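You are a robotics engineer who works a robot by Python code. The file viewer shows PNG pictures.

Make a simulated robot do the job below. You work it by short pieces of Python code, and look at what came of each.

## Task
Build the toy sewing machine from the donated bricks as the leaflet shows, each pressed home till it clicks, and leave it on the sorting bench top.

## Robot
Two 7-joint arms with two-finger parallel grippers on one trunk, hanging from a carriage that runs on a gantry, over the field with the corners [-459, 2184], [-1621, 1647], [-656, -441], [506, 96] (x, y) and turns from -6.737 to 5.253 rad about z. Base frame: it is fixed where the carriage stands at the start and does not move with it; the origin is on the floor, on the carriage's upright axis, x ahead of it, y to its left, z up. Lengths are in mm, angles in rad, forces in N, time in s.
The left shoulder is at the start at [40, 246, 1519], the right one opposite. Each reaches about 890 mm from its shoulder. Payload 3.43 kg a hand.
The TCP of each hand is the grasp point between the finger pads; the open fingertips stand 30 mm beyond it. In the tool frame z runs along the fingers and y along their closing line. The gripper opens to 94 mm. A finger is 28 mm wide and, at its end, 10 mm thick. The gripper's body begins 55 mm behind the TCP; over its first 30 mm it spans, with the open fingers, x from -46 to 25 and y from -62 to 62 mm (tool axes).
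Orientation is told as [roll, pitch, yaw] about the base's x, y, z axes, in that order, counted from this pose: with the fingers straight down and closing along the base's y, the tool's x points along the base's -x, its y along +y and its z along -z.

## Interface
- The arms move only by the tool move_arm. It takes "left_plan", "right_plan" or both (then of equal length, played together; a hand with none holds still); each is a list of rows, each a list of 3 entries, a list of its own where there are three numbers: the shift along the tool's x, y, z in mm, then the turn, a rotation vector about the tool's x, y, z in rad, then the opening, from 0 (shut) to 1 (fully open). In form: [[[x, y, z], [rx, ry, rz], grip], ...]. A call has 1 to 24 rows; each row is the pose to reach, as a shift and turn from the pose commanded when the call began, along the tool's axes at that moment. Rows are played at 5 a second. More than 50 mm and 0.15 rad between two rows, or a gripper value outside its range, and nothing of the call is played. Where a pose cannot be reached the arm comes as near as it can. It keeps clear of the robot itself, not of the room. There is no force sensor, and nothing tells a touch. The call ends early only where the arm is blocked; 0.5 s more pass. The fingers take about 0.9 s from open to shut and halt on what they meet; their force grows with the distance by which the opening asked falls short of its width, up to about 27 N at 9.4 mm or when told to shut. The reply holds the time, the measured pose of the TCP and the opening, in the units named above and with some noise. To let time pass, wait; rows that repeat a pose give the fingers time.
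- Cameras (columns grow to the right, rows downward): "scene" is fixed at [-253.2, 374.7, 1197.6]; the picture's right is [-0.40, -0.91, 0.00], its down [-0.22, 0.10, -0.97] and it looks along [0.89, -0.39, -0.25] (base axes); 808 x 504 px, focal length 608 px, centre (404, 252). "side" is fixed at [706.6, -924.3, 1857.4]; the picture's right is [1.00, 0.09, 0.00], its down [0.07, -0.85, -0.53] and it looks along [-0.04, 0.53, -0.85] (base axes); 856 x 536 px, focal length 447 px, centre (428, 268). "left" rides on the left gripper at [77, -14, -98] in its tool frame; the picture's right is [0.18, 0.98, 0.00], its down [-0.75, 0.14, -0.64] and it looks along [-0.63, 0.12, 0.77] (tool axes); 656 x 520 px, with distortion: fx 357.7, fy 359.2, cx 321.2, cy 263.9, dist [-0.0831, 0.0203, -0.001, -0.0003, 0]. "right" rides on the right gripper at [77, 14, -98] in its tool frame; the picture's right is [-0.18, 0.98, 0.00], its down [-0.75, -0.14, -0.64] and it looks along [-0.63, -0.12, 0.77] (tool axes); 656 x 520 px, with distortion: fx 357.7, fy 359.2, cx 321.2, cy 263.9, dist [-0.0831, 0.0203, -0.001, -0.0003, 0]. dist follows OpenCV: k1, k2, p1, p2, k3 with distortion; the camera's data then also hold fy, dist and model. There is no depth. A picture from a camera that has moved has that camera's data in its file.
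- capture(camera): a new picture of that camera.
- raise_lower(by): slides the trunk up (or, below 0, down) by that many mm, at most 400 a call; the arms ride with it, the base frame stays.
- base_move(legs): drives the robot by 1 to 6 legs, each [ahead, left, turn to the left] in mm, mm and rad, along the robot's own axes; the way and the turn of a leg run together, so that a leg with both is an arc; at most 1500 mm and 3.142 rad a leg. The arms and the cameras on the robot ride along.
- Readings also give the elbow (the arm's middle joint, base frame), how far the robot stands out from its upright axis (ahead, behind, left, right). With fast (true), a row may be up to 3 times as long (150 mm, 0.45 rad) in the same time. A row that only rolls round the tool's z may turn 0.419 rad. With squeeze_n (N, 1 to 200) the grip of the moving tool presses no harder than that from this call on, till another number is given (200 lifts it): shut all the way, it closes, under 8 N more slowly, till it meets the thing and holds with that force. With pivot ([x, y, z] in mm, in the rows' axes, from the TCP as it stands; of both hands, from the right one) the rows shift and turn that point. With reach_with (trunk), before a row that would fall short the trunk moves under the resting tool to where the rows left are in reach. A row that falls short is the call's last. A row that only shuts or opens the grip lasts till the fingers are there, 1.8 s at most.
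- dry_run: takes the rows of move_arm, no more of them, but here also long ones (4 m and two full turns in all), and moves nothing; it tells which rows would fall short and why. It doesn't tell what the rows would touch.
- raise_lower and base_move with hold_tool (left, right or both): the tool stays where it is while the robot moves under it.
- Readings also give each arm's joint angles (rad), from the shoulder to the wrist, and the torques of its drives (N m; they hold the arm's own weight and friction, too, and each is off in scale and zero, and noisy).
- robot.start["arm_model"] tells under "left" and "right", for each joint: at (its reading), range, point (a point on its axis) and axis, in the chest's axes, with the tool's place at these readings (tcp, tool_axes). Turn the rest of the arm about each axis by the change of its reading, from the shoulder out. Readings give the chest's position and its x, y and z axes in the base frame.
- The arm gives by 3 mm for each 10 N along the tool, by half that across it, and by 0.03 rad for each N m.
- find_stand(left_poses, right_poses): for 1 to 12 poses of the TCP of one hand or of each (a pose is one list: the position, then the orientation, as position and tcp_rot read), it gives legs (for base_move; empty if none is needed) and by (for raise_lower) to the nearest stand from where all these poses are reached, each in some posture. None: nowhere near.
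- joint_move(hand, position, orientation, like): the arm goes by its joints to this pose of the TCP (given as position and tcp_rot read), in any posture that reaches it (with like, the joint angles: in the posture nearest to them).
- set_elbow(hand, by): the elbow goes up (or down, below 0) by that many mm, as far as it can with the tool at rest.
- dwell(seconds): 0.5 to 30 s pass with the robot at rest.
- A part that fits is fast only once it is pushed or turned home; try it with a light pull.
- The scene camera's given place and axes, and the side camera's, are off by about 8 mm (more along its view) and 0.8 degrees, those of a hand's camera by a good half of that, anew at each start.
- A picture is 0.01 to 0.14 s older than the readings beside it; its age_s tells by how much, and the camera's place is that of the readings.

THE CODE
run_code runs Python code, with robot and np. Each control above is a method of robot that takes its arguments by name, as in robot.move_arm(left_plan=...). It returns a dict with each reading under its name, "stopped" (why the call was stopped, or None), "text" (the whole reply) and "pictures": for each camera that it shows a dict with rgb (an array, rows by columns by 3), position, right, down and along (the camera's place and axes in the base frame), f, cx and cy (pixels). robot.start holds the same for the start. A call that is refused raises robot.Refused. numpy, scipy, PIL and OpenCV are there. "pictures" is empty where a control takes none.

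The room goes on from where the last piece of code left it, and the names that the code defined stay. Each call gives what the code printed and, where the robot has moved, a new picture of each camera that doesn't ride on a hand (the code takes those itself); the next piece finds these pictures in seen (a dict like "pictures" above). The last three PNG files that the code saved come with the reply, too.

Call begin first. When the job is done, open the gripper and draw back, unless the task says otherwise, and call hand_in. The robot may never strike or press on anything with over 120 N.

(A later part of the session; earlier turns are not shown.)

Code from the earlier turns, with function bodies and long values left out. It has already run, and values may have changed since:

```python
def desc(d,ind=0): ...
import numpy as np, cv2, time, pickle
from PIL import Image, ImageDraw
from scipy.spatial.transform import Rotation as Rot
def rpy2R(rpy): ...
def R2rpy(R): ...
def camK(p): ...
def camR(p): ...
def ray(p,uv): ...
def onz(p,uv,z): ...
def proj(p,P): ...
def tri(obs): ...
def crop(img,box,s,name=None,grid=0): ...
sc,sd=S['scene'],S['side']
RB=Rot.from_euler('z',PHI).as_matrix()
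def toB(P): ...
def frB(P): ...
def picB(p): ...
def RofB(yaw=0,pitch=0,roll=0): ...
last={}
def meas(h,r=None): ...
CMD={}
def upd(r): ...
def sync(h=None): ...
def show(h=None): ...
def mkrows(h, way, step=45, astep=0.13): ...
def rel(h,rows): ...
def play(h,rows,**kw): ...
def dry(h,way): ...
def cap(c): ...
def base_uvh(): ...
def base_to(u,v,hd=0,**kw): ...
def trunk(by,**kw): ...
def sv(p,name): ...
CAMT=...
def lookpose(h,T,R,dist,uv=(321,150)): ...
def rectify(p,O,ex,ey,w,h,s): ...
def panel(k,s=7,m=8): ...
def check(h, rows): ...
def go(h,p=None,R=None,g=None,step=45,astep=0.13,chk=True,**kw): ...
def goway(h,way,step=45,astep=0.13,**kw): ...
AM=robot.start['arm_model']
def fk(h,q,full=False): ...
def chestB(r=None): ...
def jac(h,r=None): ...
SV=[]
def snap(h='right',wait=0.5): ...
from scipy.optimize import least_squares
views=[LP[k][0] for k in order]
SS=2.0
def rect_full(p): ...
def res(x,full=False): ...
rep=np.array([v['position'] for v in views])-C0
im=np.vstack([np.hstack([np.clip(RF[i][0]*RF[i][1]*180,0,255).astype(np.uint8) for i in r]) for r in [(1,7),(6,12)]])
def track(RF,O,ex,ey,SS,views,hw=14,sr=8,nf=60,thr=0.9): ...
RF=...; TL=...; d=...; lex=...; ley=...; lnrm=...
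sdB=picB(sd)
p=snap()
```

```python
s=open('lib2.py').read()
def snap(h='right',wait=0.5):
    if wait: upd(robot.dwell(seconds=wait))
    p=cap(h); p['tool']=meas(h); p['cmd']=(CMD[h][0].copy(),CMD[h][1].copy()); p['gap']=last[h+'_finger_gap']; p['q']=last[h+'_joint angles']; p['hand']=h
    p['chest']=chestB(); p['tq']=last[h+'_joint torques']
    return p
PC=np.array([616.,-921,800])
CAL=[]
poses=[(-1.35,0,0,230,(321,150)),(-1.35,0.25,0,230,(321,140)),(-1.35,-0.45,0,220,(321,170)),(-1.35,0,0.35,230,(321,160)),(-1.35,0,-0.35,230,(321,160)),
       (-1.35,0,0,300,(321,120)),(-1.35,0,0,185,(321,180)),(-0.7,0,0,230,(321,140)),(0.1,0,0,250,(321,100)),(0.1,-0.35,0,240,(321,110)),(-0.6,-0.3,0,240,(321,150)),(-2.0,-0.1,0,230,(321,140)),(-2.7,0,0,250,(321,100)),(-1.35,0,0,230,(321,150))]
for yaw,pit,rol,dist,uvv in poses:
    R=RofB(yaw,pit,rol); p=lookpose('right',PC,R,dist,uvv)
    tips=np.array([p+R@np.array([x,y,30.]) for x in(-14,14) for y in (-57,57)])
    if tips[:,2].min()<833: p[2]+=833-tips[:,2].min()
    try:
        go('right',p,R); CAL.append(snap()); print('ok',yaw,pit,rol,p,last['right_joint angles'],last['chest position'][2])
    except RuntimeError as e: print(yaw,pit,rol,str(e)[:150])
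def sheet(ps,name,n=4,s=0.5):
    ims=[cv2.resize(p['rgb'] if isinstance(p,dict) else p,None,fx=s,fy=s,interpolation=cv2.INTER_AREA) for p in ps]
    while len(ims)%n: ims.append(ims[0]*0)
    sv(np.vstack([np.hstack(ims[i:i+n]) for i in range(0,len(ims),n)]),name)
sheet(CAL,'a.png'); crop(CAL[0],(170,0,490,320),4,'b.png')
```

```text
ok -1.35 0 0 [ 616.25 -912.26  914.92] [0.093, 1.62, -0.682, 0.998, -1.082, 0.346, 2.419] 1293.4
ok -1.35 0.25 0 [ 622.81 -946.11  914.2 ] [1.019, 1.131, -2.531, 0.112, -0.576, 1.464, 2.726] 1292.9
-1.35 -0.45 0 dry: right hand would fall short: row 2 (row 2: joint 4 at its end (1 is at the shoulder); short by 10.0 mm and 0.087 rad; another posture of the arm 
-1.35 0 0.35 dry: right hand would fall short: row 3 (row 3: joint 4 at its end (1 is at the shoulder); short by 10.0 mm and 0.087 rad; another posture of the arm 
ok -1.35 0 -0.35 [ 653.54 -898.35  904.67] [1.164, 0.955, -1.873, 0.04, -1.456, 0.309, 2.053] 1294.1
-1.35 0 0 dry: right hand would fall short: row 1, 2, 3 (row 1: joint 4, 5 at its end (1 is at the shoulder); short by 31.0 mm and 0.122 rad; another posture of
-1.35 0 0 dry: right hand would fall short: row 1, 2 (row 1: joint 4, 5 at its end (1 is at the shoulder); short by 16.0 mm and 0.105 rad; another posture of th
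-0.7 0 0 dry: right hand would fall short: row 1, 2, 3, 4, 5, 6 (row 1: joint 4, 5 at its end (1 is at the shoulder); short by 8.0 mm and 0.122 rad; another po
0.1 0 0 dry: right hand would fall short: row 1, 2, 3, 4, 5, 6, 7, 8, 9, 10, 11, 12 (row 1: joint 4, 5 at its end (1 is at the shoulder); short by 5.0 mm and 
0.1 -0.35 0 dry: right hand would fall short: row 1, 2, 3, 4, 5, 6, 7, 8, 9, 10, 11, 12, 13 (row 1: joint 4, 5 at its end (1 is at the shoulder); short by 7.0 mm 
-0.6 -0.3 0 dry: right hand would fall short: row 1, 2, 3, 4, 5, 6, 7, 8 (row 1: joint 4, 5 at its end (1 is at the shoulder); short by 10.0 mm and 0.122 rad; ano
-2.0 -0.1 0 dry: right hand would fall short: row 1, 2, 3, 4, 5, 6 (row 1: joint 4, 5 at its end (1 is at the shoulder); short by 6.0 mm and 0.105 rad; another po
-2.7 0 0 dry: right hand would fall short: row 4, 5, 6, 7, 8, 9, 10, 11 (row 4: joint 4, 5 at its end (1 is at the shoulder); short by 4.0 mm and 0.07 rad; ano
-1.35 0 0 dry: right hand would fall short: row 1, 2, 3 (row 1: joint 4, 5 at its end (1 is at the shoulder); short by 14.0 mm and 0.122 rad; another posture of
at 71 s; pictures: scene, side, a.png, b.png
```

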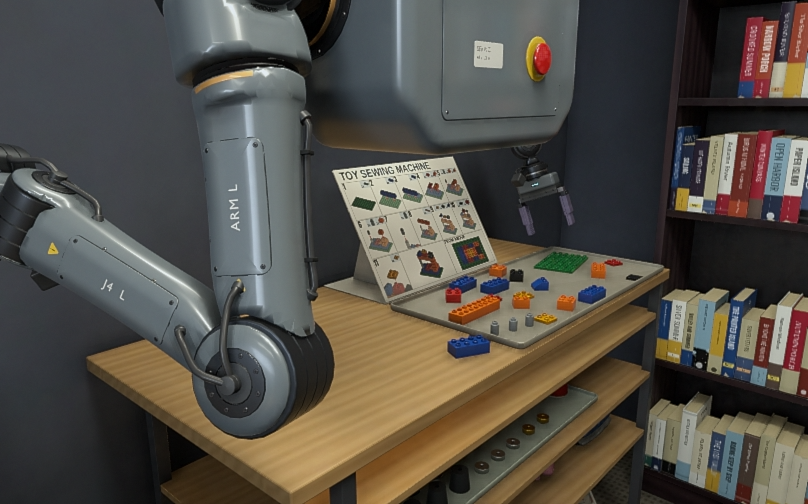

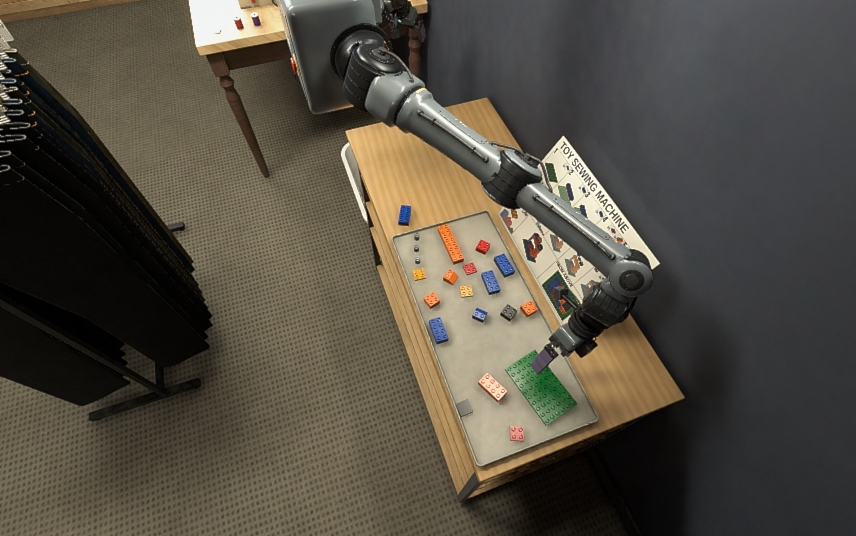

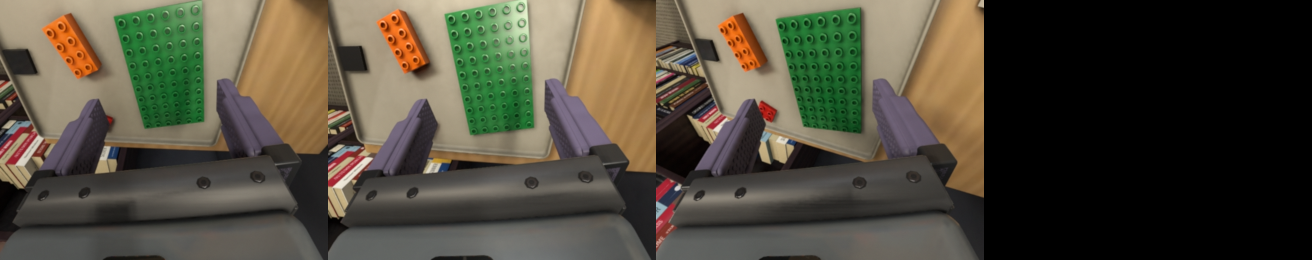

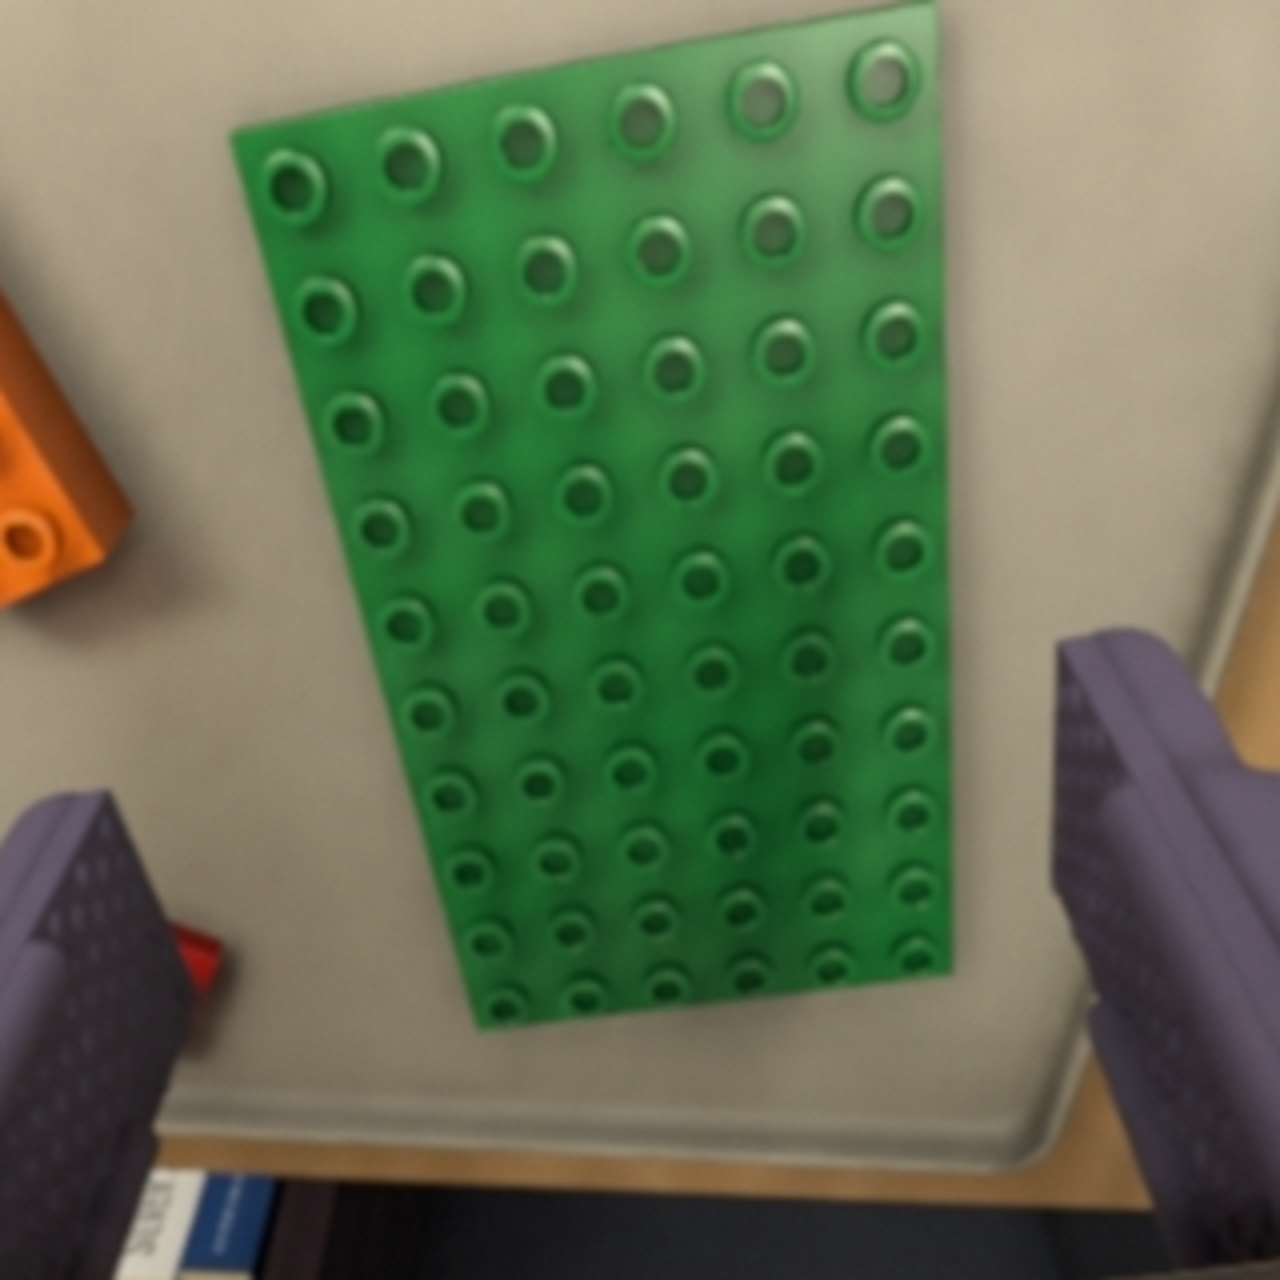

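```python
lib5=r'''
from scipy.optimize import least_squares
def ik(h,p,R,q0,chest=None,qpref=None,w=0.0):
    c,C=chest or chestB(); pt=C.T@(np.array(p,float)-c); Rt=C.T@R
    rg=np.array(AM[h]['range']); mid=rg.mean(1); half=(rg[:,1]-rg[:,0])/2
    def f(q):
        pp,RR=fk(h,q)
        return np.r_[(pp-pt)/1.0,Rot.from_matrix(Rt.T@RR).as_rotvec()*300,0.5*((q-mid)/half)**3,(w*(q-np.array(qpref)) if qpref is not None else [])]
    s=least_squares(f,np.clip(q0,rg[:,0]+.01,rg[:,1]-.01),bounds=(rg[:,0],rg[:,1]),max_nfev=80)
    return s.x,np.linalg.norm(s.fun[:6]),np.min(np.minimum(s.x-rg[:,0],rg[:,1]-s.x))
def iks(h,p,R,chest=None,n=14):
    rg=np.array(AM[h]['range']); rs=np.random.RandomState(1); out=[]
    for i in range(n):
        q,e,m=ik(h,p,R,rg[:,0]+(rg[:,1]-rg[:,0])*(0.15+0.7*rs.rand(7)),chest)
        if e<1 and all(np.abs(q-o[0]).max()>0.2 for o in out): out.append((q,m))
    return sorted(out,key=lambda o:-o[1])
def pts_of(h,q,chest=None):
    c,C=chest or chestB(); p,R,pts,ax=fk(h,q,True); return np.vstack([pts[[3,4,5]],p])@C.T+c
def jmove(h,p,R,like=None):
    kw={} if like is None else dict(like=[float(x) for x in like])
    r=upd(robot.joint_move(hand=h,position=[float(x) for x in frB(p)],orientation=[float(x) for x in R2rpy(RB@R)],**kw))
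    if r['stopped']: print(r['text']); sync(h); raise RuntimeError('stopped')
    CMD[h]=(np.array(p,float),R); return r
'''
open('lib5.py','w').write(lib5); exec(lib5)
for p,R in [([616,-912,915],RofB(-1.35)),([616,-912,825],RofB(-1.35)),([560,-780,980],RofB(-1.35)),([616,-912,825],RofB(0.2))]:
    print(p)
    for q,m in iks('right',p,R): print('  ',q,round(m,2),pts_of('right',q)[0])
print(pts_of('right',last['right_joint angles']))
```

```text
[616, -912, 915]
   [ 0.08  1.61 -0.66  0.99 -1.1   0.34  2.41] 0.37 [ 445.32 -702.55 1290.54]
   [ 1.63  0.88  2.09  0.99  1.1   0.33 -2.16] 0.37 [ 615.62 -641.64 1290.04]
   [-0.44  1.49  0.13  0.89 -1.28  0.13  2.24] 0.18 [ 437.77 -701.18 1258.6 ]
   [-0.95  2.09 -0.77  1.19  0.26  0.66 -2.82] 0.18 [ 555.53 -667.66 1363.01]
   [ 0.24  0.6   1.13  1.2   0.08 -1.84  0.06] 0.17 [ 494.86 -576.75 1039.97]
   [ 0.27  0.59  1.23  1.19 -0.28 -1.84  0.33] 0.17 [ 501.17 -576.48 1041.69]
   [ 2.58  1.27  2.57  1.16 -0.5   0.62  2.89] 0.0 [ 487.82 -691.6  1352.14]
[616, -912, 825]
   [ 0.19  0.69  1.23  0.83 -0.81 -1.53  0.85] 0.48 [ 476.21 -601.45 1057.74]
   [ 0.5   1.38 -1.11  0.71 -1.03  0.31  2.3 ] 0.44 [ 477.15 -690.14 1218.9 ]
   [ 0.29  1.28 -0.56  0.56 -1.2   0.05  2.04] 0.26 [ 478.62 -682.84 1193.08]
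   [ 0.91  0.86  1.79  0.43  1.3  -0.44 -1.5 ] 0.17 [ 571.99 -640.48 1168.31]
[560, -780, 980]
   [ 1.96  0.53  1.87  1.84  1.01  0.19 -2.6 ] 0.41 [ 680.4  -560.39 1389.58]
   [ 0.79  2.05 -1.36  1.84 -1.    0.19  2.8 ] 0.2 [ 332.32 -677.46 1390.79]
   [-0.43  2.38 -1.1   1.91  0.1   0.38 -2.99] 0.01 [ 527.52 -618.   1492.39]
[616, -912, 825]
   [ 0.69  1.4  -1.42  0.77 -0.94  0.39  0.85] 0.53 [ 478.74 -692.28 1230.29]
   [ 0.19  0.68  1.23  0.84 -0.79 -1.53 -0.73] 0.47 [ 476.8  -599.85 1056.28]
   [ 0.35  1.32 -0.77  0.63 -1.14  0.18  0.6 ] 0.33 [ 477.04 -686.25 1203.56]
   [ 0.28  1.27 -0.5   0.54 -1.22  0.01  0.46] 0.25 [ 478.92 -681.93 1190.43]
   [1.36 0.99 2.51 0.79 0.9  0.42 2.54] 0.06 [ 582.66 -656.07 1234.24]
[[ 618.58 -622.48 1198.43]
 [ 757.51 -865.3  1145.09]
 [ 715.82 -885.77 1082.24]
 [ 652.5  -899.45  903.62]]
at 71 s; pictures: none, as the robot has not moved
```

```python
trunk(130); show('right')
p=np.array([590,-860,1060.]); R=RofB(-0.6)
q,e,m=ik('right',p,R,[0.7,1.7,-1.35,1.3,-0.95,0.3,1.8]); print(q,e,m)
q0=np.array(last['right_joint angles'])
for t in np.linspace(0,1,5): print(pts_of('right',q0+(q-q0)*t).ravel())
jmove('right',p,R,q); show('right')
trunk(-130); show('right')
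```

```text
right pos [ 652.7  -899.04 1033.8 ] rpy [-0.348, 0.004, -1.348] gap 93.7 cmd-meas [0. 0. 0.] q [1.169, 0.951, -1.841, 0.021, -1.466, 0.274, 2.03]
[ 0.29  1.87 -1.1   1.44 -0.8   0.38  1.99] 0.0008415404494259676 0.6626374350135087
[ 621.27 -621.19 1326.33  757.43 -866.19 1275.9   717.07 -884.82 1211.62  653.73 -898.77 1033.03]
[ 547.61 -664.38 1326.57  685.23 -889.96 1220.34  648.1  -907.49 1153.84  591.85 -909.4   972.37]
[ 479.95 -692.39 1359.2   625.73 -894.35 1221.12  596.53 -913.98 1151.33  557.7  -912.04  965.35]
[ 431.87 -703.08 1418.75  594.8  -877.42 1263.3   576.85 -901.75 1191.23  559.29 -901.8  1002.04]
[ 413.46 -695.16 1494.05  595.29 -831.82 1322.68  590.05 -859.98 1249.97  590.01 -860.04 1059.97]
right pos [ 591.29 -860.3  1059.9 ] rpy [-0.002, -0.003, -0.602] gap 93.7 cmd-meas [-1.29  0.3   0.1 ] q [0.309, 1.862, -1.114, 1.445, -0.808, 0.361, 1.988]
right pos [ 590.23 -860.69  930.7 ] rpy [-0.002, -0.003, -0.602] gap 93.7 cmd-meas [0. 0. 0.] q [0.305, 1.862, -1.112, 1.443, -0.805, 0.363, 1.99]
at 78 s; pictures: scene, side
```

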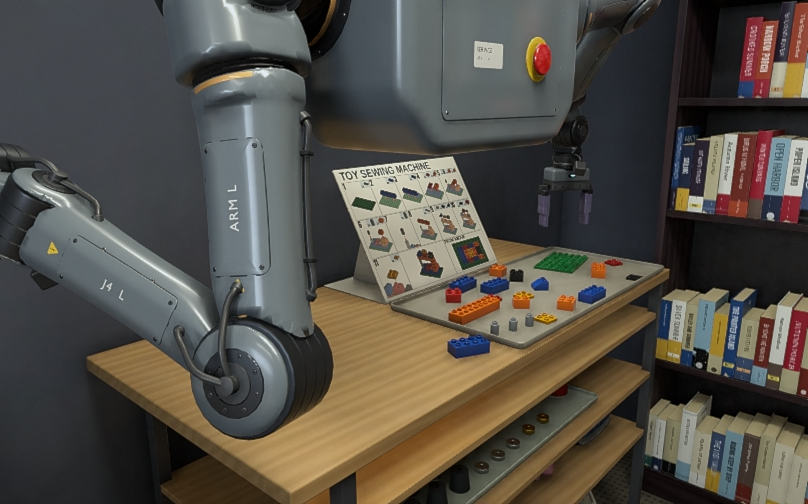

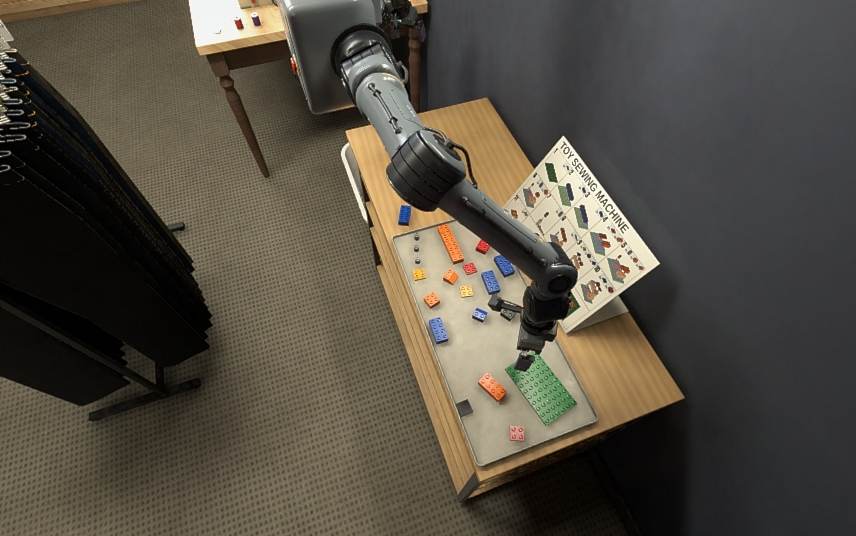

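```python
CAL0=CAL; CAL=[]
poses=[(-0.6,0,0,240,(321,150)),(-1.3,0,0,240,(321,150)),(-1.3,-0.45,0,220,(321,150)),(-1.3,-0.2,0.35,230,(321,160)),(-1.3,0,0.3,260,(321,160)),(-1.3,-0.15,0,310,(321,120)),(-1.3,-0.15,0,195,(321,190)),
       (-0.6,-0.35,0,230,(321,130)),(0.2,0,0,250,(321,100)),(0.2,-0.35,0,240,(321,110)),(0.2,-0.1,-0.3,240,(321,100)),(0.9,0,-0.1,240,(321,140)),(1.7,0,0,250,(321,150)),(1.7,0.25,0,230,(321,140)),(0.2,0,-0.1,300,(321,120)),(-0.6,0,0,240,(321,150))]
for yaw,pit,rol,dist,uvv in poses:
    R=RofB(yaw,pit,rol); p=lookpose('right',PC+[-3,5,0],R,dist,uvv)
    tips=np.array([p+R@np.array([x,y,30.]) for x in(-14,14) for y in (-57,57)])
    if tips[:,2].min()<833: p[2]+=833-tips[:,2].min()
    q,e,m=ik('right',p,R,last['right_joint angles'])
    if e>1 or m<0.25 or q[3]<0.6: print('skip',yaw,pit,rol,q); continue
    try:
        go('right',p,R); CAL.append(snap()); print('ok',yaw,pit,rol,p,last['right_joint angles'],last['chest position'][2])
    except RuntimeError as e: print(yaw,pit,rol,str(e)[:150])
sheet(CAL,'a.png')
```

```text
ok -0.6 0 0 [ 604.56 -906.76  924.17] [0.209, 1.698, -0.89, 1.108, -0.997, 0.403, 1.752] 1294.3
ok -1.3 0 0 [ 612.5  -903.49  924.17] [0.312, 1.669, -0.927, 1.091, -1.054, 0.36, 2.424] 1294.3
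ok -1.3 -0.45 0 [ 600.97 -867.2   893.07] [0.33, 1.861, -1.279, 1.688, -0.489, -0.248, 2.841] 1294.3
ok -1.3 -0.2 0.35 [ 569.36 -891.96  901.96] [0.394, 1.911, -1.611, 1.473, 0.042, 0.351, 2.82] 1294.3
ok -1.3 0 0.3 [ 571.22 -900.89  935.4 ] [0.319, 1.911, -1.433, 1.335, -0.201, 0.653, 2.82] 1294.3
ok -1.3 -0.15 0 [ 604.33 -870.96  992.38] [0.089, 2.073, -1.005, 1.602, -0.609, 0.335, 2.861] 1291.8
ok -1.3 -0.15 0 [ 609.43 -891.41  870.84] [-0.009, 1.74, -0.918, 1.323, -0.621, 0.23, 2.731] 1291.8
ok -0.6 -0.35 0 [ 581.17 -894.06  912.65] [-0.038, 1.969, -1.283, 1.545, 0.042, 0.215, 2.271] 1292.1
ok 0.2 0 0 [ 626.25 -915.24  943.4 ] [-0.646, 2.021, -0.7, 1.206, -0.222, 0.716, 1.566] 1291.0
ok 0.2 -0.35 0 [ 578.24 -924.42  927.65] [-0.059, 1.864, -1.325, 1.203, 0.227, 0.702, 1.587] 1291.0
ok 0.2 -0.1 -0.3 [ 608.33 -878.93  929.4 ] [-0.281, 2.07, -1.0, 1.639, -0.14, 0.117, 1.58] 1289.6
ok 0.9 0 -0.1 [ 597.63 -912.17  925.62] [-0.564, 2.025, -0.902, 1.333, 0.005, 0.543, 0.948] 1292.5
ok 1.7 0 0 [ 611.51 -932.23  933.43] [-0.874, 2.058, -0.784, 1.131, 0.188, 0.74, 0.337] 1292.5
ok 1.7 0.25 0 [ 608.52 -890.37  914.2 ] [-0.846, 2.222, -0.852, 1.525, 0.148, 0.229, 0.368] 1290.6
ok 0.2 0 -0.1 [ 595.49 -897.27  986.28] [-0.297, 2.142, -0.983, 1.487, -0.25, 0.532, 1.532] 1292.2
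ok -0.6 0 0 [ 604.56 -906.76  924.17] [-0.363, 1.868, -0.707, 1.22, -0.572, 0.583, 2.084] 1294.8
at 107 s; pictures: scene, side, a.png
```

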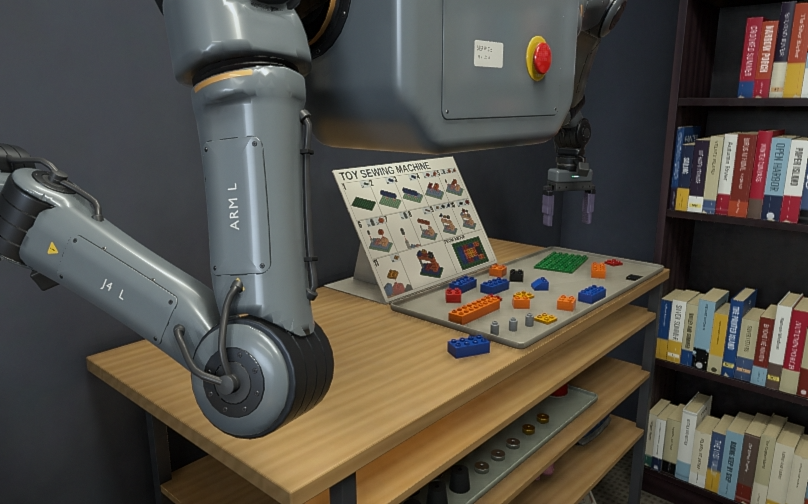

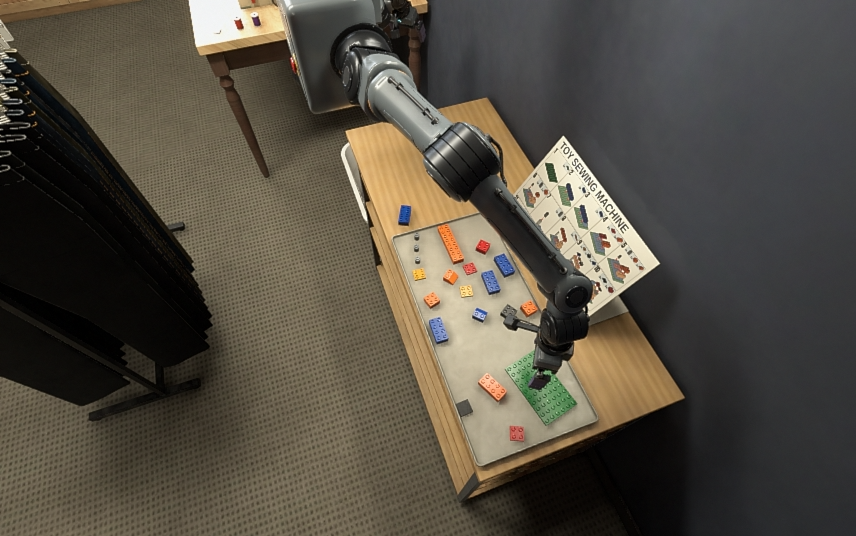

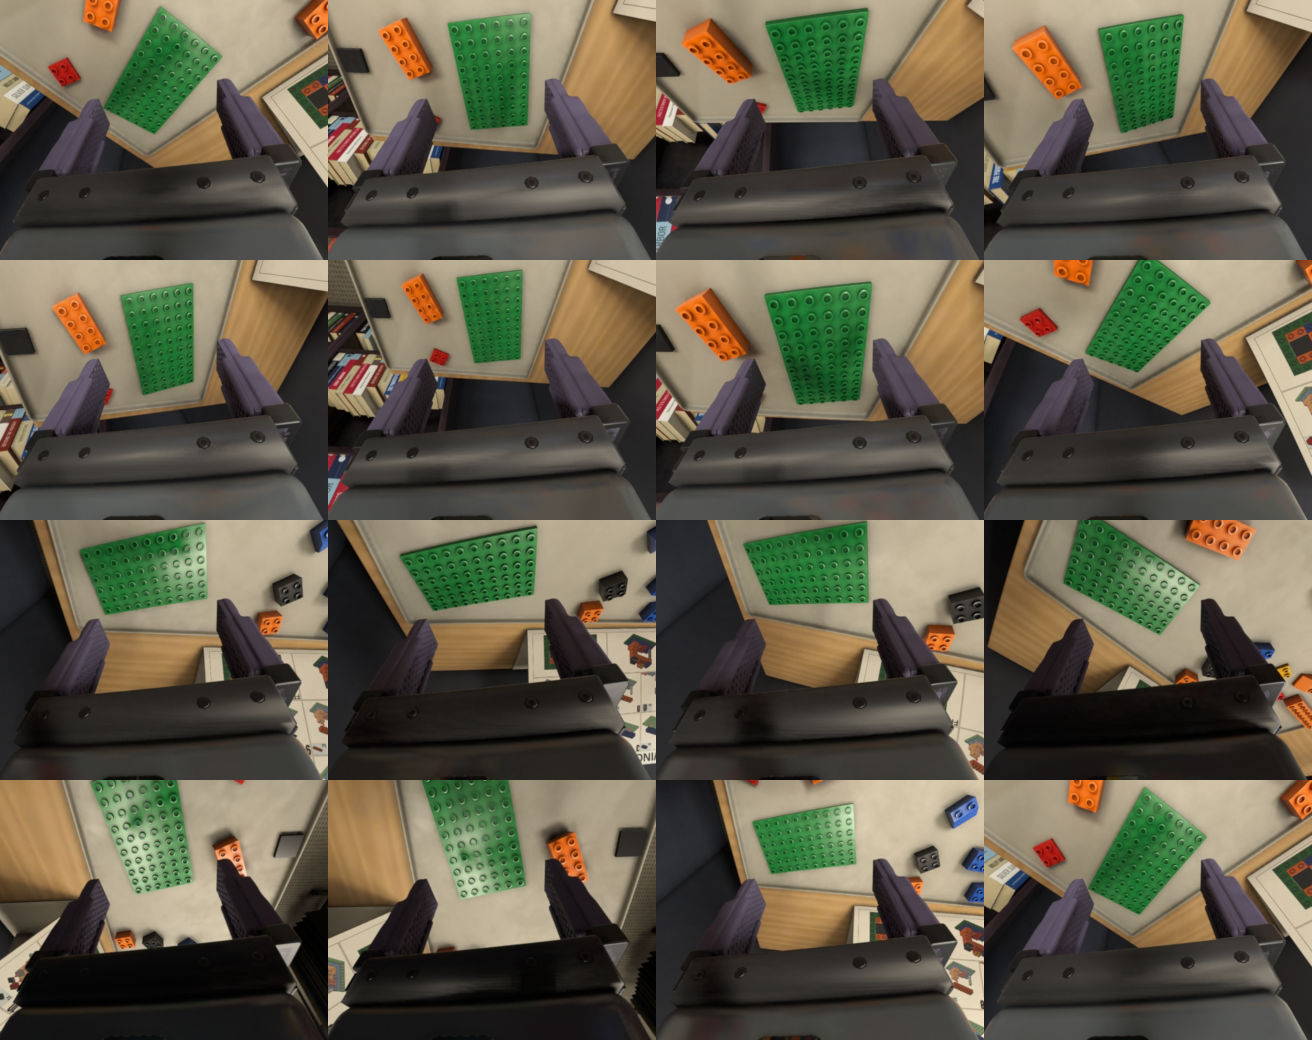

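```python
pickle.dump((CAL0,CAL,SV),open('CAL.pkl','wb'))
vis=r'''
from scipy.spatial import ConvexHull
from scipy.ndimage import map_coordinates
G=dict(pit=16.0,cl=0.1,hb=19.2,hp=6.4,rs=4.75,hs=4.0,rh=3.0,lip=3.4,rr=7.8)
def T4(p=(0,0,0),R=None):
    T=np.eye(4); T[:3,3]=p
    if R is not None: T[:3,:3]=R
    return T
def Tz(x,y,z,yaw=0): return T4((x,y,z),Rot.from_euler('z',yaw).as_matrix())
def ap(T,P): return np.array(P,float)@T[:3,:3].T+T[:3,3]
inv=np.linalg.inv
def dT(x): return T4(x[:3],Rot.from_rotvec(np.array(x[3:6])/1000).as_matrix())
def t6(T): return np.r_[T[:3,3],Rot.from_matrix(T[:3,:3]).as_rotvec()*1000]
def yawof(T): return float(np.arctan2(T[1,0],T[0,0]))
def hullplanes(V):
    E=ConvexHull(V).equations; _,i=np.unique(np.round(E,5),axis=0,return_index=True); return E[i]
def boxplanes(lo,hi): return np.array([[-1,0,0,lo[0]],[1,0,0,-hi[0]],[0,-1,0,lo[1]],[0,1,0,-hi[1]],[0,0,-1,lo[2]],[0,0,1,-hi[2]]],float)
def cylplanes(c,r,z0,z1,n=12):
    a=np.arange(n)*2*np.pi/n; N=np.c_[np.cos(a),np.sin(a),0*a]
    return np.vstack([np.c_[N,-(N[:,:2]@np.array(c[:2])+r*0.975)],[[0,0,-1,z0],[0,0,1,-z1]]])
def model(kind,g=None,solids=True):
    # kind=(shape,nx,ny); origin at the centre of the underside; slopes fall toward -x
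    g=g or G; sh,nx,ny=kind; pit=g['pit']; a=nx*pit/2-g['cl']; b=ny*pit/2-g['cl']
    h=g['hp'] if sh in('plate','tile') else g['hb']
    P=[];T=[];Y=[];so=[];cyl=[]
    def seg(A,B,L,ty):
        n=max(2,int(L/2)); t=(np.arange(n)+.5)/n; m=min(1.5/L,0.3); t=m+(1-2*m)*t
        A=np.array(A,float);B=np.array(B,float); P.append(A+t[:,None]*(B-A)); T.append(np.tile((B-A)/np.linalg.norm(B-A),(n,1))); Y.extend([ty]*n)
    def circ(c,r,n,ty):
        t=np.arange(n)*2*np.pi/n; P.append(np.array(c,float)+r*np.c_[np.cos(t),np.sin(t),0*t]); T.append(np.c_[-np.sin(t),np.cos(t),0*t]); Y.extend([ty]*n)
    studs=[((i-(nx-1)/2)*pit,(j-(ny-1)/2)*pit) for i in range(nx) for j in range(ny)]
    if sh=='round':
        circ((0,0,h),g['rr'],28,0); circ((0,0,0),g['rr'],28,1); cyl.append((g['rr'],0,h))
        if solids: so.append(cylplanes((0,0),g['rr'],0,h,24))
    else:
        prof=[(-a,0),(a,0),(a,h),(-a,h)] if sh!='slope' else [(-a,0),(a,0),(a,h),(0,h),(-a,g['lip'])]
        Ls=[nx*16,19 if h>10 else 6,nx*16,19 if h>10 else 6] if sh!='slope' else [32,19,16,22,3]
        for k,(x,z) in enumerate(prof):
            x2,z2=prof[(k+1)%len(prof)]
            seg((x,-b,z),(x,b,z),ny*16,1 if k<2 else 0)
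            for y in(-b,b): seg((x,y,z),(x2,y,z2),Ls[k],1 if k==0 else (2 if x==x2 else 0))
        if solids: so.append(hullplanes(np.array([(x,y,z) for x,z in prof for y in(-b,b)])))
        if sh=='slope': studs=[s for s in studs if s[0]>0]
        if sh=='tile': studs=[]
    for s in studs:
        circ((s[0],s[1],h+g['hs']),g['rs'],14,3); circ((s[0],s[1],h+g['hs']),g['rh'],10,4)
        if solids: so.append(cylplanes(s,g['rs'],h,h+g['hs'],10))
    return dict(P=np.vstack(P),T=np.vstack(T),Y=np.array(Y),so=so,cyl=cyl,h=h,a=a,b=b,studs=studs)
_MC={}
def mdl(kind):
    k=(kind,tuple(G.values()))
    if k not in _MC: _MC[k]=model(kind)
    return _MC[k]
def hit(planes,o,P,eps=0.25,grow=0.0):
    # does the segment from o to P pass through the convex solid (shrunk a little)?
    N=planes[:,:3]; d=planes[:,3]+0.06-grow
    s0=N@o+d; s1=P@N.T+d; den=s1-s0
    with np.errstate(divide='ignore',invalid='ignore'): t=-s0/den
    t0=np.where(den<0,t,0).max(1); t1=np.where(den>0,t,1).min(1)
    return np.minimum(t1,1)-np.maximum(t0,0)>1e-6
HE={h:T4(CAMT[h]['position'],camR(CAMT[h])) for h in CAMT}
HE0={h:HE[h].copy() for h in HE}
def Tcam_rep(p): return T4(p['position'],camR(p))
def Ttool_cmd(p): return T4(p['cmd'][0],p['cmd'][1])
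def Ttool_rep(p): return Tcam_rep(p)@inv(HE0[p['hand']])
def withT(p,Tc):
    q=dict(p); q['position']=Tc[:3,3]; q['right']=Tc[:3,0]; q['down']=Tc[:3,1]; q['along']=Tc[:3,2]; return q
KD=np.array([-0.0831,0.0203,-0.001,-0.0003])
def pj(Q):
    x=Q[:,0]/Q[:,2]; y=Q[:,1]/Q[:,2]; r2=x*x+y*y; k=1+KD[0]*r2+KD[1]*r2*r2
    return np.c_[357.7*(x*k+2*KD[2]*x*y+KD[3]*(r2+2*x*x))+PP[0],359.2*(y*k+KD[2]*(r2+2*y*y)+2*KD[3]*x*y)+PP[1]]
PP=[321.2,263.9]
def gripsolids(gap,grow=1.0):
    h=gap/2; g=grow
    return [boxplanes((-14-g,h-0.3,-60),(14+g,h+10+g,30+g)),boxplanes((-14-g,-h-10-g,-60),(14+g,-h+0.3,30+g)),
            boxplanes((-15-g,h+2,-60),(15+g,h+19+g,10+g)),boxplanes((-15-g,-h-19-g,-60),(15+g,-h-2,10+g)),boxplanes((-46,-66,-120),(20,66,-50))]
def visible(objs,k,Tc,occ=()):
    # objs: list of (kind,T); samples of object k seen from the camera at Tc; occ: list of (planes,T)
    kind,T=objs[k]; m=mdl(kind); P,Tn,Y=m['P'],m['T'],m['Y']; idx=np.arange(len(P))
    o=ap(inv(T),Tc[:3,3])
    for r,z0,z1 in m['cyl']:
        dd=np.hypot(o[0],o[1]); a0=np.arctan2(o[1],o[0]); da=np.arccos(min(1,r/dd)); zs=np.linspace(z0+1.5,z1-1.5,10)
        for s in(-1,1):
            P=np.vstack([P,np.c_[np.full(10,r*np.cos(a0+s*da)),np.full(10,r*np.sin(a0+s*da)),zs]]); Tn=np.vstack([Tn,np.tile([0,0,1.],(10,1))]); Y=np.r_[Y,[2]*10]; idx=np.r_[idx,[-1]*10]
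    W=ap(T,P); Q=ap(inv(Tc),W); ok=Q[:,2]>20
    uv=pj(Q); ok&=(uv[:,0]>5)&(uv[:,0]<650)&(uv[:,1]>4)&(uv[:,1]<514)&(np.hypot(Q[:,0],Q[:,1])<1.35*Q[:,2])
    sol=[(s,Tj) for kj,Tj in objs for s in [mdl(kj)['so']]]+[([s],Tj) for s,Tj in occ]
    for ss,Tj in sol:
        i=np.where(ok)[0]
        if not len(i): break
        Ti=inv(Tj); oo=ap(Ti,Tc[:3,3]); WW=ap(Ti,W[i])
        if len(ss)>1:
            E=ss[0].copy(); E[:,3]-=6
            if not hit(E,oo,WW).any(): continue
        hh=np.zeros(len(i),bool)
        for s in ss: hh|=hit(s,oo,WW)
        ok[i[hh]]=False
    return idx[ok],P[ok],Tn[ok],Y[ok]
def prep(p):
    if 'f32' not in p: p['f32']=cv2.GaussianBlur(p['rgb'].astype(np.float32),(0,0),0.6)
    return p['f32']
def search(p,uv,n,rng,thr=2.5,sig=None):
    img=prep(p); s=np.arange(-rng-1,rng+1.01,0.25)
    X=(uv[:,0:1]+n[:,0:1]*s).astype(np.float32); Yy=(uv[:,1:2]+n[:,1:2]*s).astype(np.float32)
    v=0
    for o in(-0.8,0,0.8): v=v+cv2.remap(img,(X-o*n[:,1:2]).astype(np.float32),(Yy+o*n[:,0:1]).astype(np.float32),cv2.INTER_CUBIC,borderMode=cv2.BORDER_REPLICATE)/3
    g=np.linalg.norm(v[:,4:]-v[:,:-4],axis=2); s=s[2:-2]
    pk=(g[:,1:-1]>=g[:,:-2])&(g[:,1:-1]>g[:,2:]); sc=np.where(pk,np.sqrt(g[:,1:-1])*np.exp(-0.5*(s[1:-1]/(sig or rng*0.7))**2),0)
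    j=sc.argmax(1)+1; r=np.arange(len(g)); gm=g[r,j]
    j0=np.clip(j-2,0,len(s)-1); j1=np.clip(j+2,0,len(s)-1); den=g[r,j0]-2*gm+g[r,j1]
    off=s[j]+np.clip(0.25*(g[r,j0]-g[r,j1])/np.minimum(den,-1e-6),-0.3,0.3)
    return off,gm,(sc.max(1)>0)&(gm>thr)
WT={0:1.0,1:0.8,2:0.8,3:0.45,4:0.3}
def assoc(p,objs,k,Tc,rng,occ=(),types=(0,1,2,3,4),sep=2.5):
    idx,P,Tn,Y=visible(objs,k,Tc,occ)
    if len(P)<3: return None
    M=inv(Tc)@objs[k][1]; uv=pj(ap(M,P)); t=pj(ap(M,P+0.2*Tn))-uv; L=np.linalg.norm(t,axis=1); t/=L[:,None]+1e-9; n=np.c_[-t[:,1],t[:,0]]
    # drop body edges that lie too near another parallel body edge in the picture
    ok=np.isin(Y,types)&(L>0.05); b=np.where(Y<3)[0]
    if len(b) and sep:
        D=uv[b][None]-uv[b][:,None]; dn=np.abs(np.einsum('ijk,ik->ij',D,n[b])); dt=np.abs(np.einsum('ijk,ik->ij',D,t[b])); par=np.abs(t[b]@t[b].T)>0.9
        d3=np.linalg.norm(np.cross(P[b][None]-P[b][:,None],Tn[b][:,None]),axis=2)>2.5
        ok[b[((dn<sep)&(dt<3)&par&d3).any(1)]]=False
    if ok.sum()<3: return None
    idx,P,Y,uv,n=idx[ok],P[ok],Y[ok],uv[ok],n[ok]
    off,gm,ok=search(p,uv,n,rng)
    w=np.array([WT[y] for y in Y])*np.minimum(1,gm/14)
    return dict(idx=idx[ok],P=P[ok],Y=Y[ok],n=n[ok],uv=(uv+n*off[:,None])[ok],w=w[ok],off=off[ok])
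def eres(a,M,P=None): return ((pj(ap(M,a['P'] if P is None else P))-a['uv'])*a['n']).sum(1)
def draw(p,objs,Tc,box=None,s=4,occ=(),name=None,ks=None,types=(0,1,2,3,4)):
    pts=[]
    for k in (range(len(objs)) if ks is None else ks):
        idx,P,Tn,Y=visible(objs,k,Tc,occ); P=P[np.isin(Y,types)]
        if len(P): pts.append(pj(ap(inv(Tc)@objs[k][1],P)))
    pts=np.vstack(pts) if pts else np.zeros((0,2))
    if box is None:
        lo=np.maximum(pts.min(0)-15,0); hi=np.minimum(pts.max(0)+15,[656,520]); box=(lo[0],lo[1],hi[0],hi[1])
    box=[int(round(b)) for b in box]; im=crop(p,box,s); d=ImageDraw.Draw(im)
    for u,v in pts:
        x=(u-box[0]+.5)*s-.5; y=(v-box[1]+.5)*s-.5; d.rectangle([x-0.5,y-0.5,x+0.6,y+0.6],fill=(0,255,255))
    if name: im.save(name)
    return im
def gocc(p,Tc): return [(s,Tc@inv(HE[p['hand']])) for s in gripsolids(p['gap'])]
def fit1(p,objs,k,Tc,rngs=(10,6,3,2),free=(0,1,2,3,4,5),prior=None,types=(0,1,2,3,4),occ=None):
    # refine object k in one picture; the change is made in the object's own axes
    objs=list(objs); kind,T0=objs[k]; free=list(free); x=np.zeros(6); occ=gocc(p,Tc) if occ is None else occ
    prior=np.array([20,20,20,200,200,300.] if prior is None else prior,float); Ci=inv(Tc)
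    for rng in rngs:
        objs[k]=(kind,T0@dT(x)); a=assoc(p,objs,k,Tc,rng,occ,types if rng<=3 else [t for t in types if t<3])
        if a is None: return None,None
        def f(y):
            xx=x.copy(); xx[free]=y
            return np.r_[eres(a,Ci@T0@dT(xx))*a['w']/max(0.3,rng/6),y/prior[free]]
        s=least_squares(f,x[free],loss='soft_l1' if rng>3 else 'cauchy',x_scale=np.array([1,1,1,20,20,20.])[free]); x[free]=s.x
    a['e']=eres(a,Ci@T0@dT(x))
    return T0@dT(x),a
def rms(a): return float(np.round(np.sqrt((np.minimum(a['e']**2,1.5**2)*a['w']).sum()/a['w'].sum()),2))
'''
open('vis.py','w').write(vis); exec(vis)
PL=('plate',10,6)
# start from the green outline in view 1
def blob(p,test):
    m=test(p['rgb'].astype(float)).astype(np.uint8); n,lab,st,ce=cv2.connectedComponentsWithStats(m); k=1+st[1:,4].argmax(); return lab==k
green=lambda I:(I[...,1]>I[...,0]*1.25+5)&(I[...,1]>I[...,2]*1.2)
for i in (1,5,14):
    m=blob(CAL[i],green); c=cv2.findContours(m.astype(np.uint8),0,1)[0][0].reshape(-1,2)
    W=onz(CAL[i],c,797); print(cv2.minAreaRect(W[:,:2].astype(np.float32)))
```

```text
((622.9212036132812, -925.8597412109375), (92.92089080810547, 155.16534423828125), 11.187409400939941)
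((623.971435546875, -922.064697265625), (92.72039031982422, 154.65054321289062), 11.090252876281738)
((618.3860473632812, -930.6988525390625), (92.60135650634766, 153.90231323242188), 10.862350463867188)
at 107 s; pictures: none, as the robot has not moved
```

```python
TP0=Tz(621,-926,786,np.radians(11.1-90))
fits=[]
for p in CAL:
    Tc=Ttool_cmd(p)@HE['right']
    m=blob(p,green)
    T,a=fit1(p,[(PL,TP0)],0,Tc,rngs=(20,14,8,5,3,2),types=(0,1,2),prior=[20,20,10,30,30,100])
    fits.append(T); print(t6(inv(TP0)@T),len(a['w']),rms(a))
sheet([np.array(draw(p,[(PL,T)],Ttool_cmd(p)@HE['right'],box=(100,0,500,320),s=2,occ=gocc(p,Ttool_cmd(p)@HE['right']),types=(0,1,2,3))) for p,T in zip(CAL,fits)],'a.png',4,0.45)
```

```text
[ 6.65  0.05 -4.98 -2.61  5.17 -8.32] 128 0.19
[ 5.95  0.57 -4.62  4.83  9.32 -2.03] 214 0.18
[ 3.88  0.82 -4.54  5.14 -9.83  2.19] 275 0.49
[ 3.4  -0.58 -2.74  8.24 14.58  2.47] 205 0.27
[ 5.72  1.67 -3.71 15.67 17.73  5.5 ] 134 0.24
[ 5.49  1.82 -5.44  6.09  6.43 -2.17] 300 0.26
[ 5.36  1.38 -4.67  7.74 -5.65 -2.46] 280 0.33
[ 4.88 -1.39 -2.34  3.26 14.83  1.15] 256 0.34
[ 7.76  0.15 -3.28 -9.38 14.3  -2.34] 182 0.35
[  7.74   1.31  -3.81 -15.57  10.26  -2.69] 318 0.3
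[ 8.32 -0.07 -2.72  1.56 22.99  2.95] 137 0.2
[  4.7   10.43 -17.96   0.52  -6.12  -3.94] 174 0.43
[   1.08    3.24   -8.41   -7.58 -110.34    6.71] 195 0.77
[  9.78   3.06  -2.84 -15.01 -19.3   -4.21] 186 0.33
[ 8.81 -0.09 -3.32 -1.51 14.72  2.16] 180 0.16
[ 6.72  1.14 -4.51 -1.25  4.9  -5.56] 128 0.18
at 107 s; pictures: a.png
```

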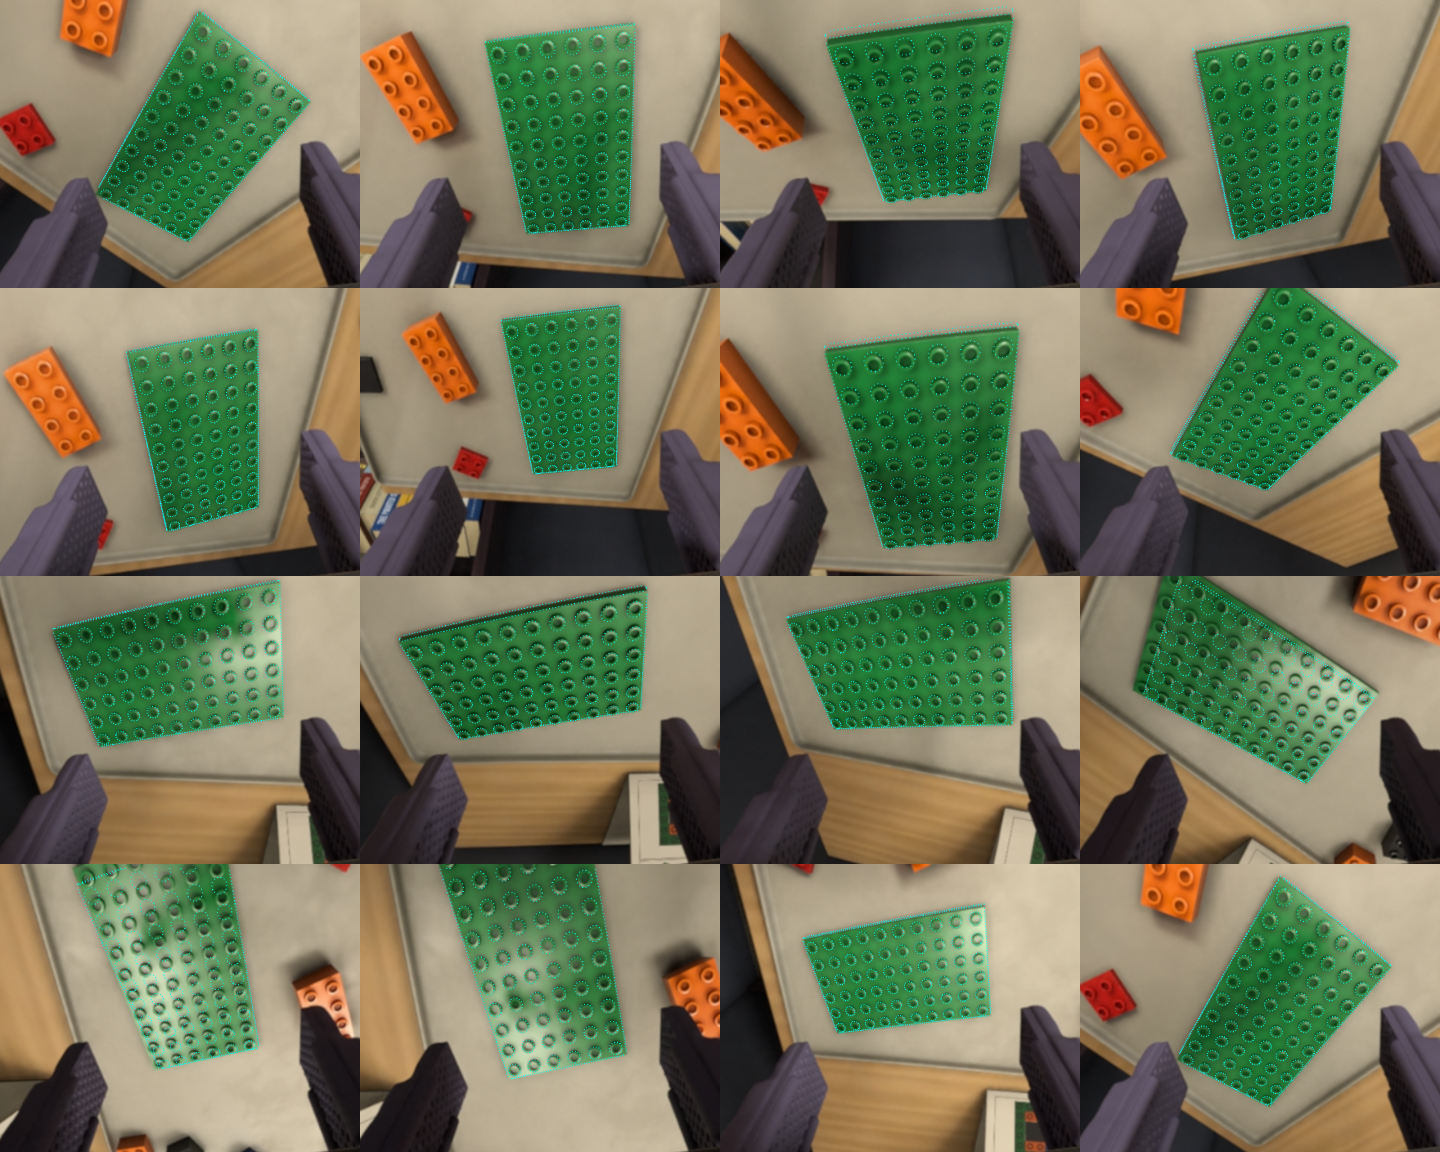

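```python
vis2=r'''
from scipy.sparse import lil_matrix
def calib(h,views,objs,gk=(),rngs=(5,3,2,2),sp=0.45,sr=0.7,tool=Ttool_cmd,types=(0,1,2,3,4),D0=None,hefree=True,verbose=True):
    n=len(views); no=len(objs); ng=len(gk); D=np.zeros((n,6)) if D0 is None else D0.copy(); objs=list(objs)
    for rng in rngs:
        A=[]
        for i,p in enumerate(views):
            Tc=tool(p)@dT(D[i])@HE[h]; oc=gocc(p,Tc)
            for k in range(no):
                a=assoc(p,objs,k,Tc,rng,oc,types if rng<=3 else (0,1,2))
                if a is not None and len(a['w'])>8: A.append((i,k,a))
        base={k:mdl(objs[k][0])['P'] for k in range(no)}; dP={}
        for k in range(no):
            dP[k]=np.array([(model(objs[k][0],dict(G,**{g:G[g]+0.01}),False)['P']-base[k])/0.01 for g in gk]).reshape(ng,len(base[k]),3)
        o=6+6*no+ng; sig=np.array([sp]*3+[sr]*3); TT=[tool(p) for p in views]
        def f(x):
            H=HE[h]@dT(x[:6]); Ts=[objs[k][1]@dT(x[6+6*k:12+6*k]) for k in range(no)]; d=x[o:].reshape(n,6); r=[]
            Ci=[inv(TT[i]@dT(d[i])@H) for i in range(n)]
            for i,k,a in A:
                P=a['P']+np.tensordot(x[6+6*no:o],dP[k][:,a['idx']],1)*(a['idx']>=0)[:,None] if ng else a['P']
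                e=eres(a,Ci[i]@Ts[k],P)/max(0.3,rng/6)
                r.append(np.sign(e)*np.sqrt(np.log1p(e*e))*a['w']*0.5)
            return np.concatenate(r+[(d/sig).ravel(),x[:6]/([30]*3+[100]*3 if hefree else [1e-3]*6),x[6:o]/100])
        x0=np.r_[np.zeros(o),D.ravel()]; m=len(f(x0)); Sp=np.zeros((m,len(x0)),bool); r0=0
        for i,k,a in A:
            r1=r0+len(a['w']); Sp[r0:r1,:6]=1; Sp[r0:r1,6+6*k:12+6*k]=1; Sp[r0:r1,6+6*no:o]=1; Sp[r0:r1,o+6*i:o+6*i+6]=1; r0=r1
        Sp[r0:r0+6*n,o:]=np.eye(6*n); Sp[r0+6*n:,:o]=np.eye(o)
        x=x0.copy()
        for it in range(8):
            r=f(x); J=np.zeros((m,len(x)))
            for c in range(o): y=x.copy(); y[c]+=1e-3; J[:,c]=(f(y)-r)/1e-3
            for c in range(6):
                y=x.copy(); y[o+c::6]+=1e-3; dd=(f(y)-r)/1e-3
                for i in range(n): J[:,o+6*i+c]=dd*Sp[:,o+6*i+c]
            st=np.linalg.solve(J.T@J,-J.T@r); al=1
            while al>0.05 and (f(x+al*st)**2).sum()>(r**2).sum(): al/=2
            x+=al*st
            if np.abs(al*st).max()<0.01: break
        sd=np.sqrt(np.diag(inv(J.T@J)))
        HE[h]=HE[h]@dT(x[:6]); objs=[(objs[k][0],objs[k][1]@dT(x[6+6*k:12+6*k])) for k in range(no)]
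        for j,g in enumerate(gk): G[g]=float(G[g]+x[6+6*no+j])
        D=x[o:].reshape(n,6)
        if verbose: print(rng,'cost/n',round((r**2).mean(),4),'HE',t6(inv(HE0[h])@HE[h]),'pos',HE[h][:3,3],{g:round(G[g],3) for g in gk})
    if verbose: print('sd',sd[:o])
    return objs,D
'''
open('vis2.py','w').write(vis2); exec(vis2)
good=[0,1,3,4,5,7,8,9,10,14,15]
def f(x):
    r=[]
    for i in good:
        Tt=Ttool_cmd(CAL[i]); M=inv(Tt@HE0['right'])@fits[i]
        r.append(t6(inv(TP0@dT(x[6:]))@Tt@HE0['right']@dT(x[:6])@M)/[1,1,1,8,8,3])
    return np.r_[np.concatenate(r),x[:6]/[4,4,4,10,10,10]]
s=least_squares(f,np.zeros(12),loss='soft_l1'); print(s.x)
HE['right']=HE0['right']@dT(s.x[:6]); objs=[(PL,TP0@dT(s.x[6:]))]
t=time.time()
objs,D=calib('right',CAL,objs,gk=('pit','hp'),rngs=(6,4,3),types=(0,1,2))
objs,D=calib('right',CAL,objs,gk=('pit','cl','hp','rs','hs','rh'),rngs=(3,2,2),D0=D)
print(time.time()-t); print(D); print(t6(objs[0][1]))
ims=[np.array(draw(CAL[i],objs,Ttool_cmd(CAL[i])@dT(D[i])@HE['right'],box=(200,0,440,300),s=3,types=(0,1,2,3,4))) for i in (2,6)]
sv(np.hstack(ims),'a.png')
```

```text
[ 1.78 -0.38  0.64 -5.61  1.04 -8.7   7.13  2.13 -3.67 -0.18  5.48  5.52]
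6 cost/n 0.0659 HE [ 2.86  1.2  -0.41 -4.52 -1.86 -9.48] pos [ 75.83  16.69 -99.09] {'pit': 16.107, 'hp': 0.78}
4 cost/n 0.0636 HE [ 2.18  1.08 -0.15 -4.17  0.64 -9.52] pos [ 75.88  16.01 -98.81] {'pit': 16.115, 'hp': 0.169}
3 cost/n 0.0726 HE [  2.29   1.15  -0.46  -4.43   0.74 -11.13] pos [ 76.    16.14 -99.09] {'pit': 16.138, 'hp': 0.184}
sd [0.49 0.61 1.04 1.24 2.87 3.2  0.2  0.17 0.65 1.71 1.29 4.07 0.07 0.07]
3 cost/n 0.0485 HE [  2.19   1.61  -0.55  -3.08   1.08 -11.02] pos [ 75.73  15.99 -99.46] {'pit': 16.154, 'cl': 0.107, 'hp': 0.211, 'rs': 4.094, 'hs': 3.808, 'rh': 3.285}
2 cost/n 0.0632 HE [  2.33   2.63  -2.34  -2.18   0.38 -10.61] pos [  76.07   16.2  -101.48] {'pit': 16.265, 'cl': 0.083, 'hp': 0.216, 'rs': 3.804, 'hs': 3.631, 'rh': 3.605}
2 cost/n 0.0621 HE [  2.42   2.6   -2.36  -2.4   -0.02 -10.61] pos [  76.08   16.29 -101.48] {'pit': 16.26, 'cl': 0.077, 'hp': 0.229, 'rs': 3.731, 'hs': 3.616, 'rh': 3.692}
sd [0.36 0.53 0.98 0.76 2.03 2.2  0.19 0.16 0.64 1.06 0.78 2.83 0.06 0.03 0.06 0.02 0.05 0.03]
16.823790788650513
[[ 0.22 -0.14 -1.2   0.05 -0.04 -0.72]
 [-0.01  0.51 -0.79 -0.34  0.22  0.26]
 [ 1.33  0.49 -0.83  0.33 -0.55  1.55]
 [-0.41  0.59  0.98 -0.38 -0.32  0.67]
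 [ 0.44 -0.43 -0.09  0.13 -0.15  1.01]
 [-0.74 -0.28 -1.16  0.09  0.1  -0.39]
 [ 0.29 -0.61  0.03  0.05  0.8  -0.59]
 [-0.76  0.02  1.77 -0.22 -0.43 -0.71]
 [ 0.01 -0.4  -0.18  0.48  0.   -0.43]
 [-0.72 -0.32  1.19  0.14  0.31 -1.43]
 [-0.04 -0.27  0.81  0.33 -0.55 -1.31]
 [-0.17  0.23  0.51 -0.76 -0.01  1.2 ]
 [ 0.76  0.51  0.15 -0.18 -0.02  0.53]
 [-0.42  0.12  0.36  0.3  -0.04 -0.97]
 [ 0.11  0.75 -0.59 -0.22  0.2   0.68]
 [ 0.99 -0.68 -0.72  0.22  0.31  0.6 ]]
[  624.94  -932.96   788.48     5.34    -2.84 -1370.31]
at 107 s; pictures: a.png
```

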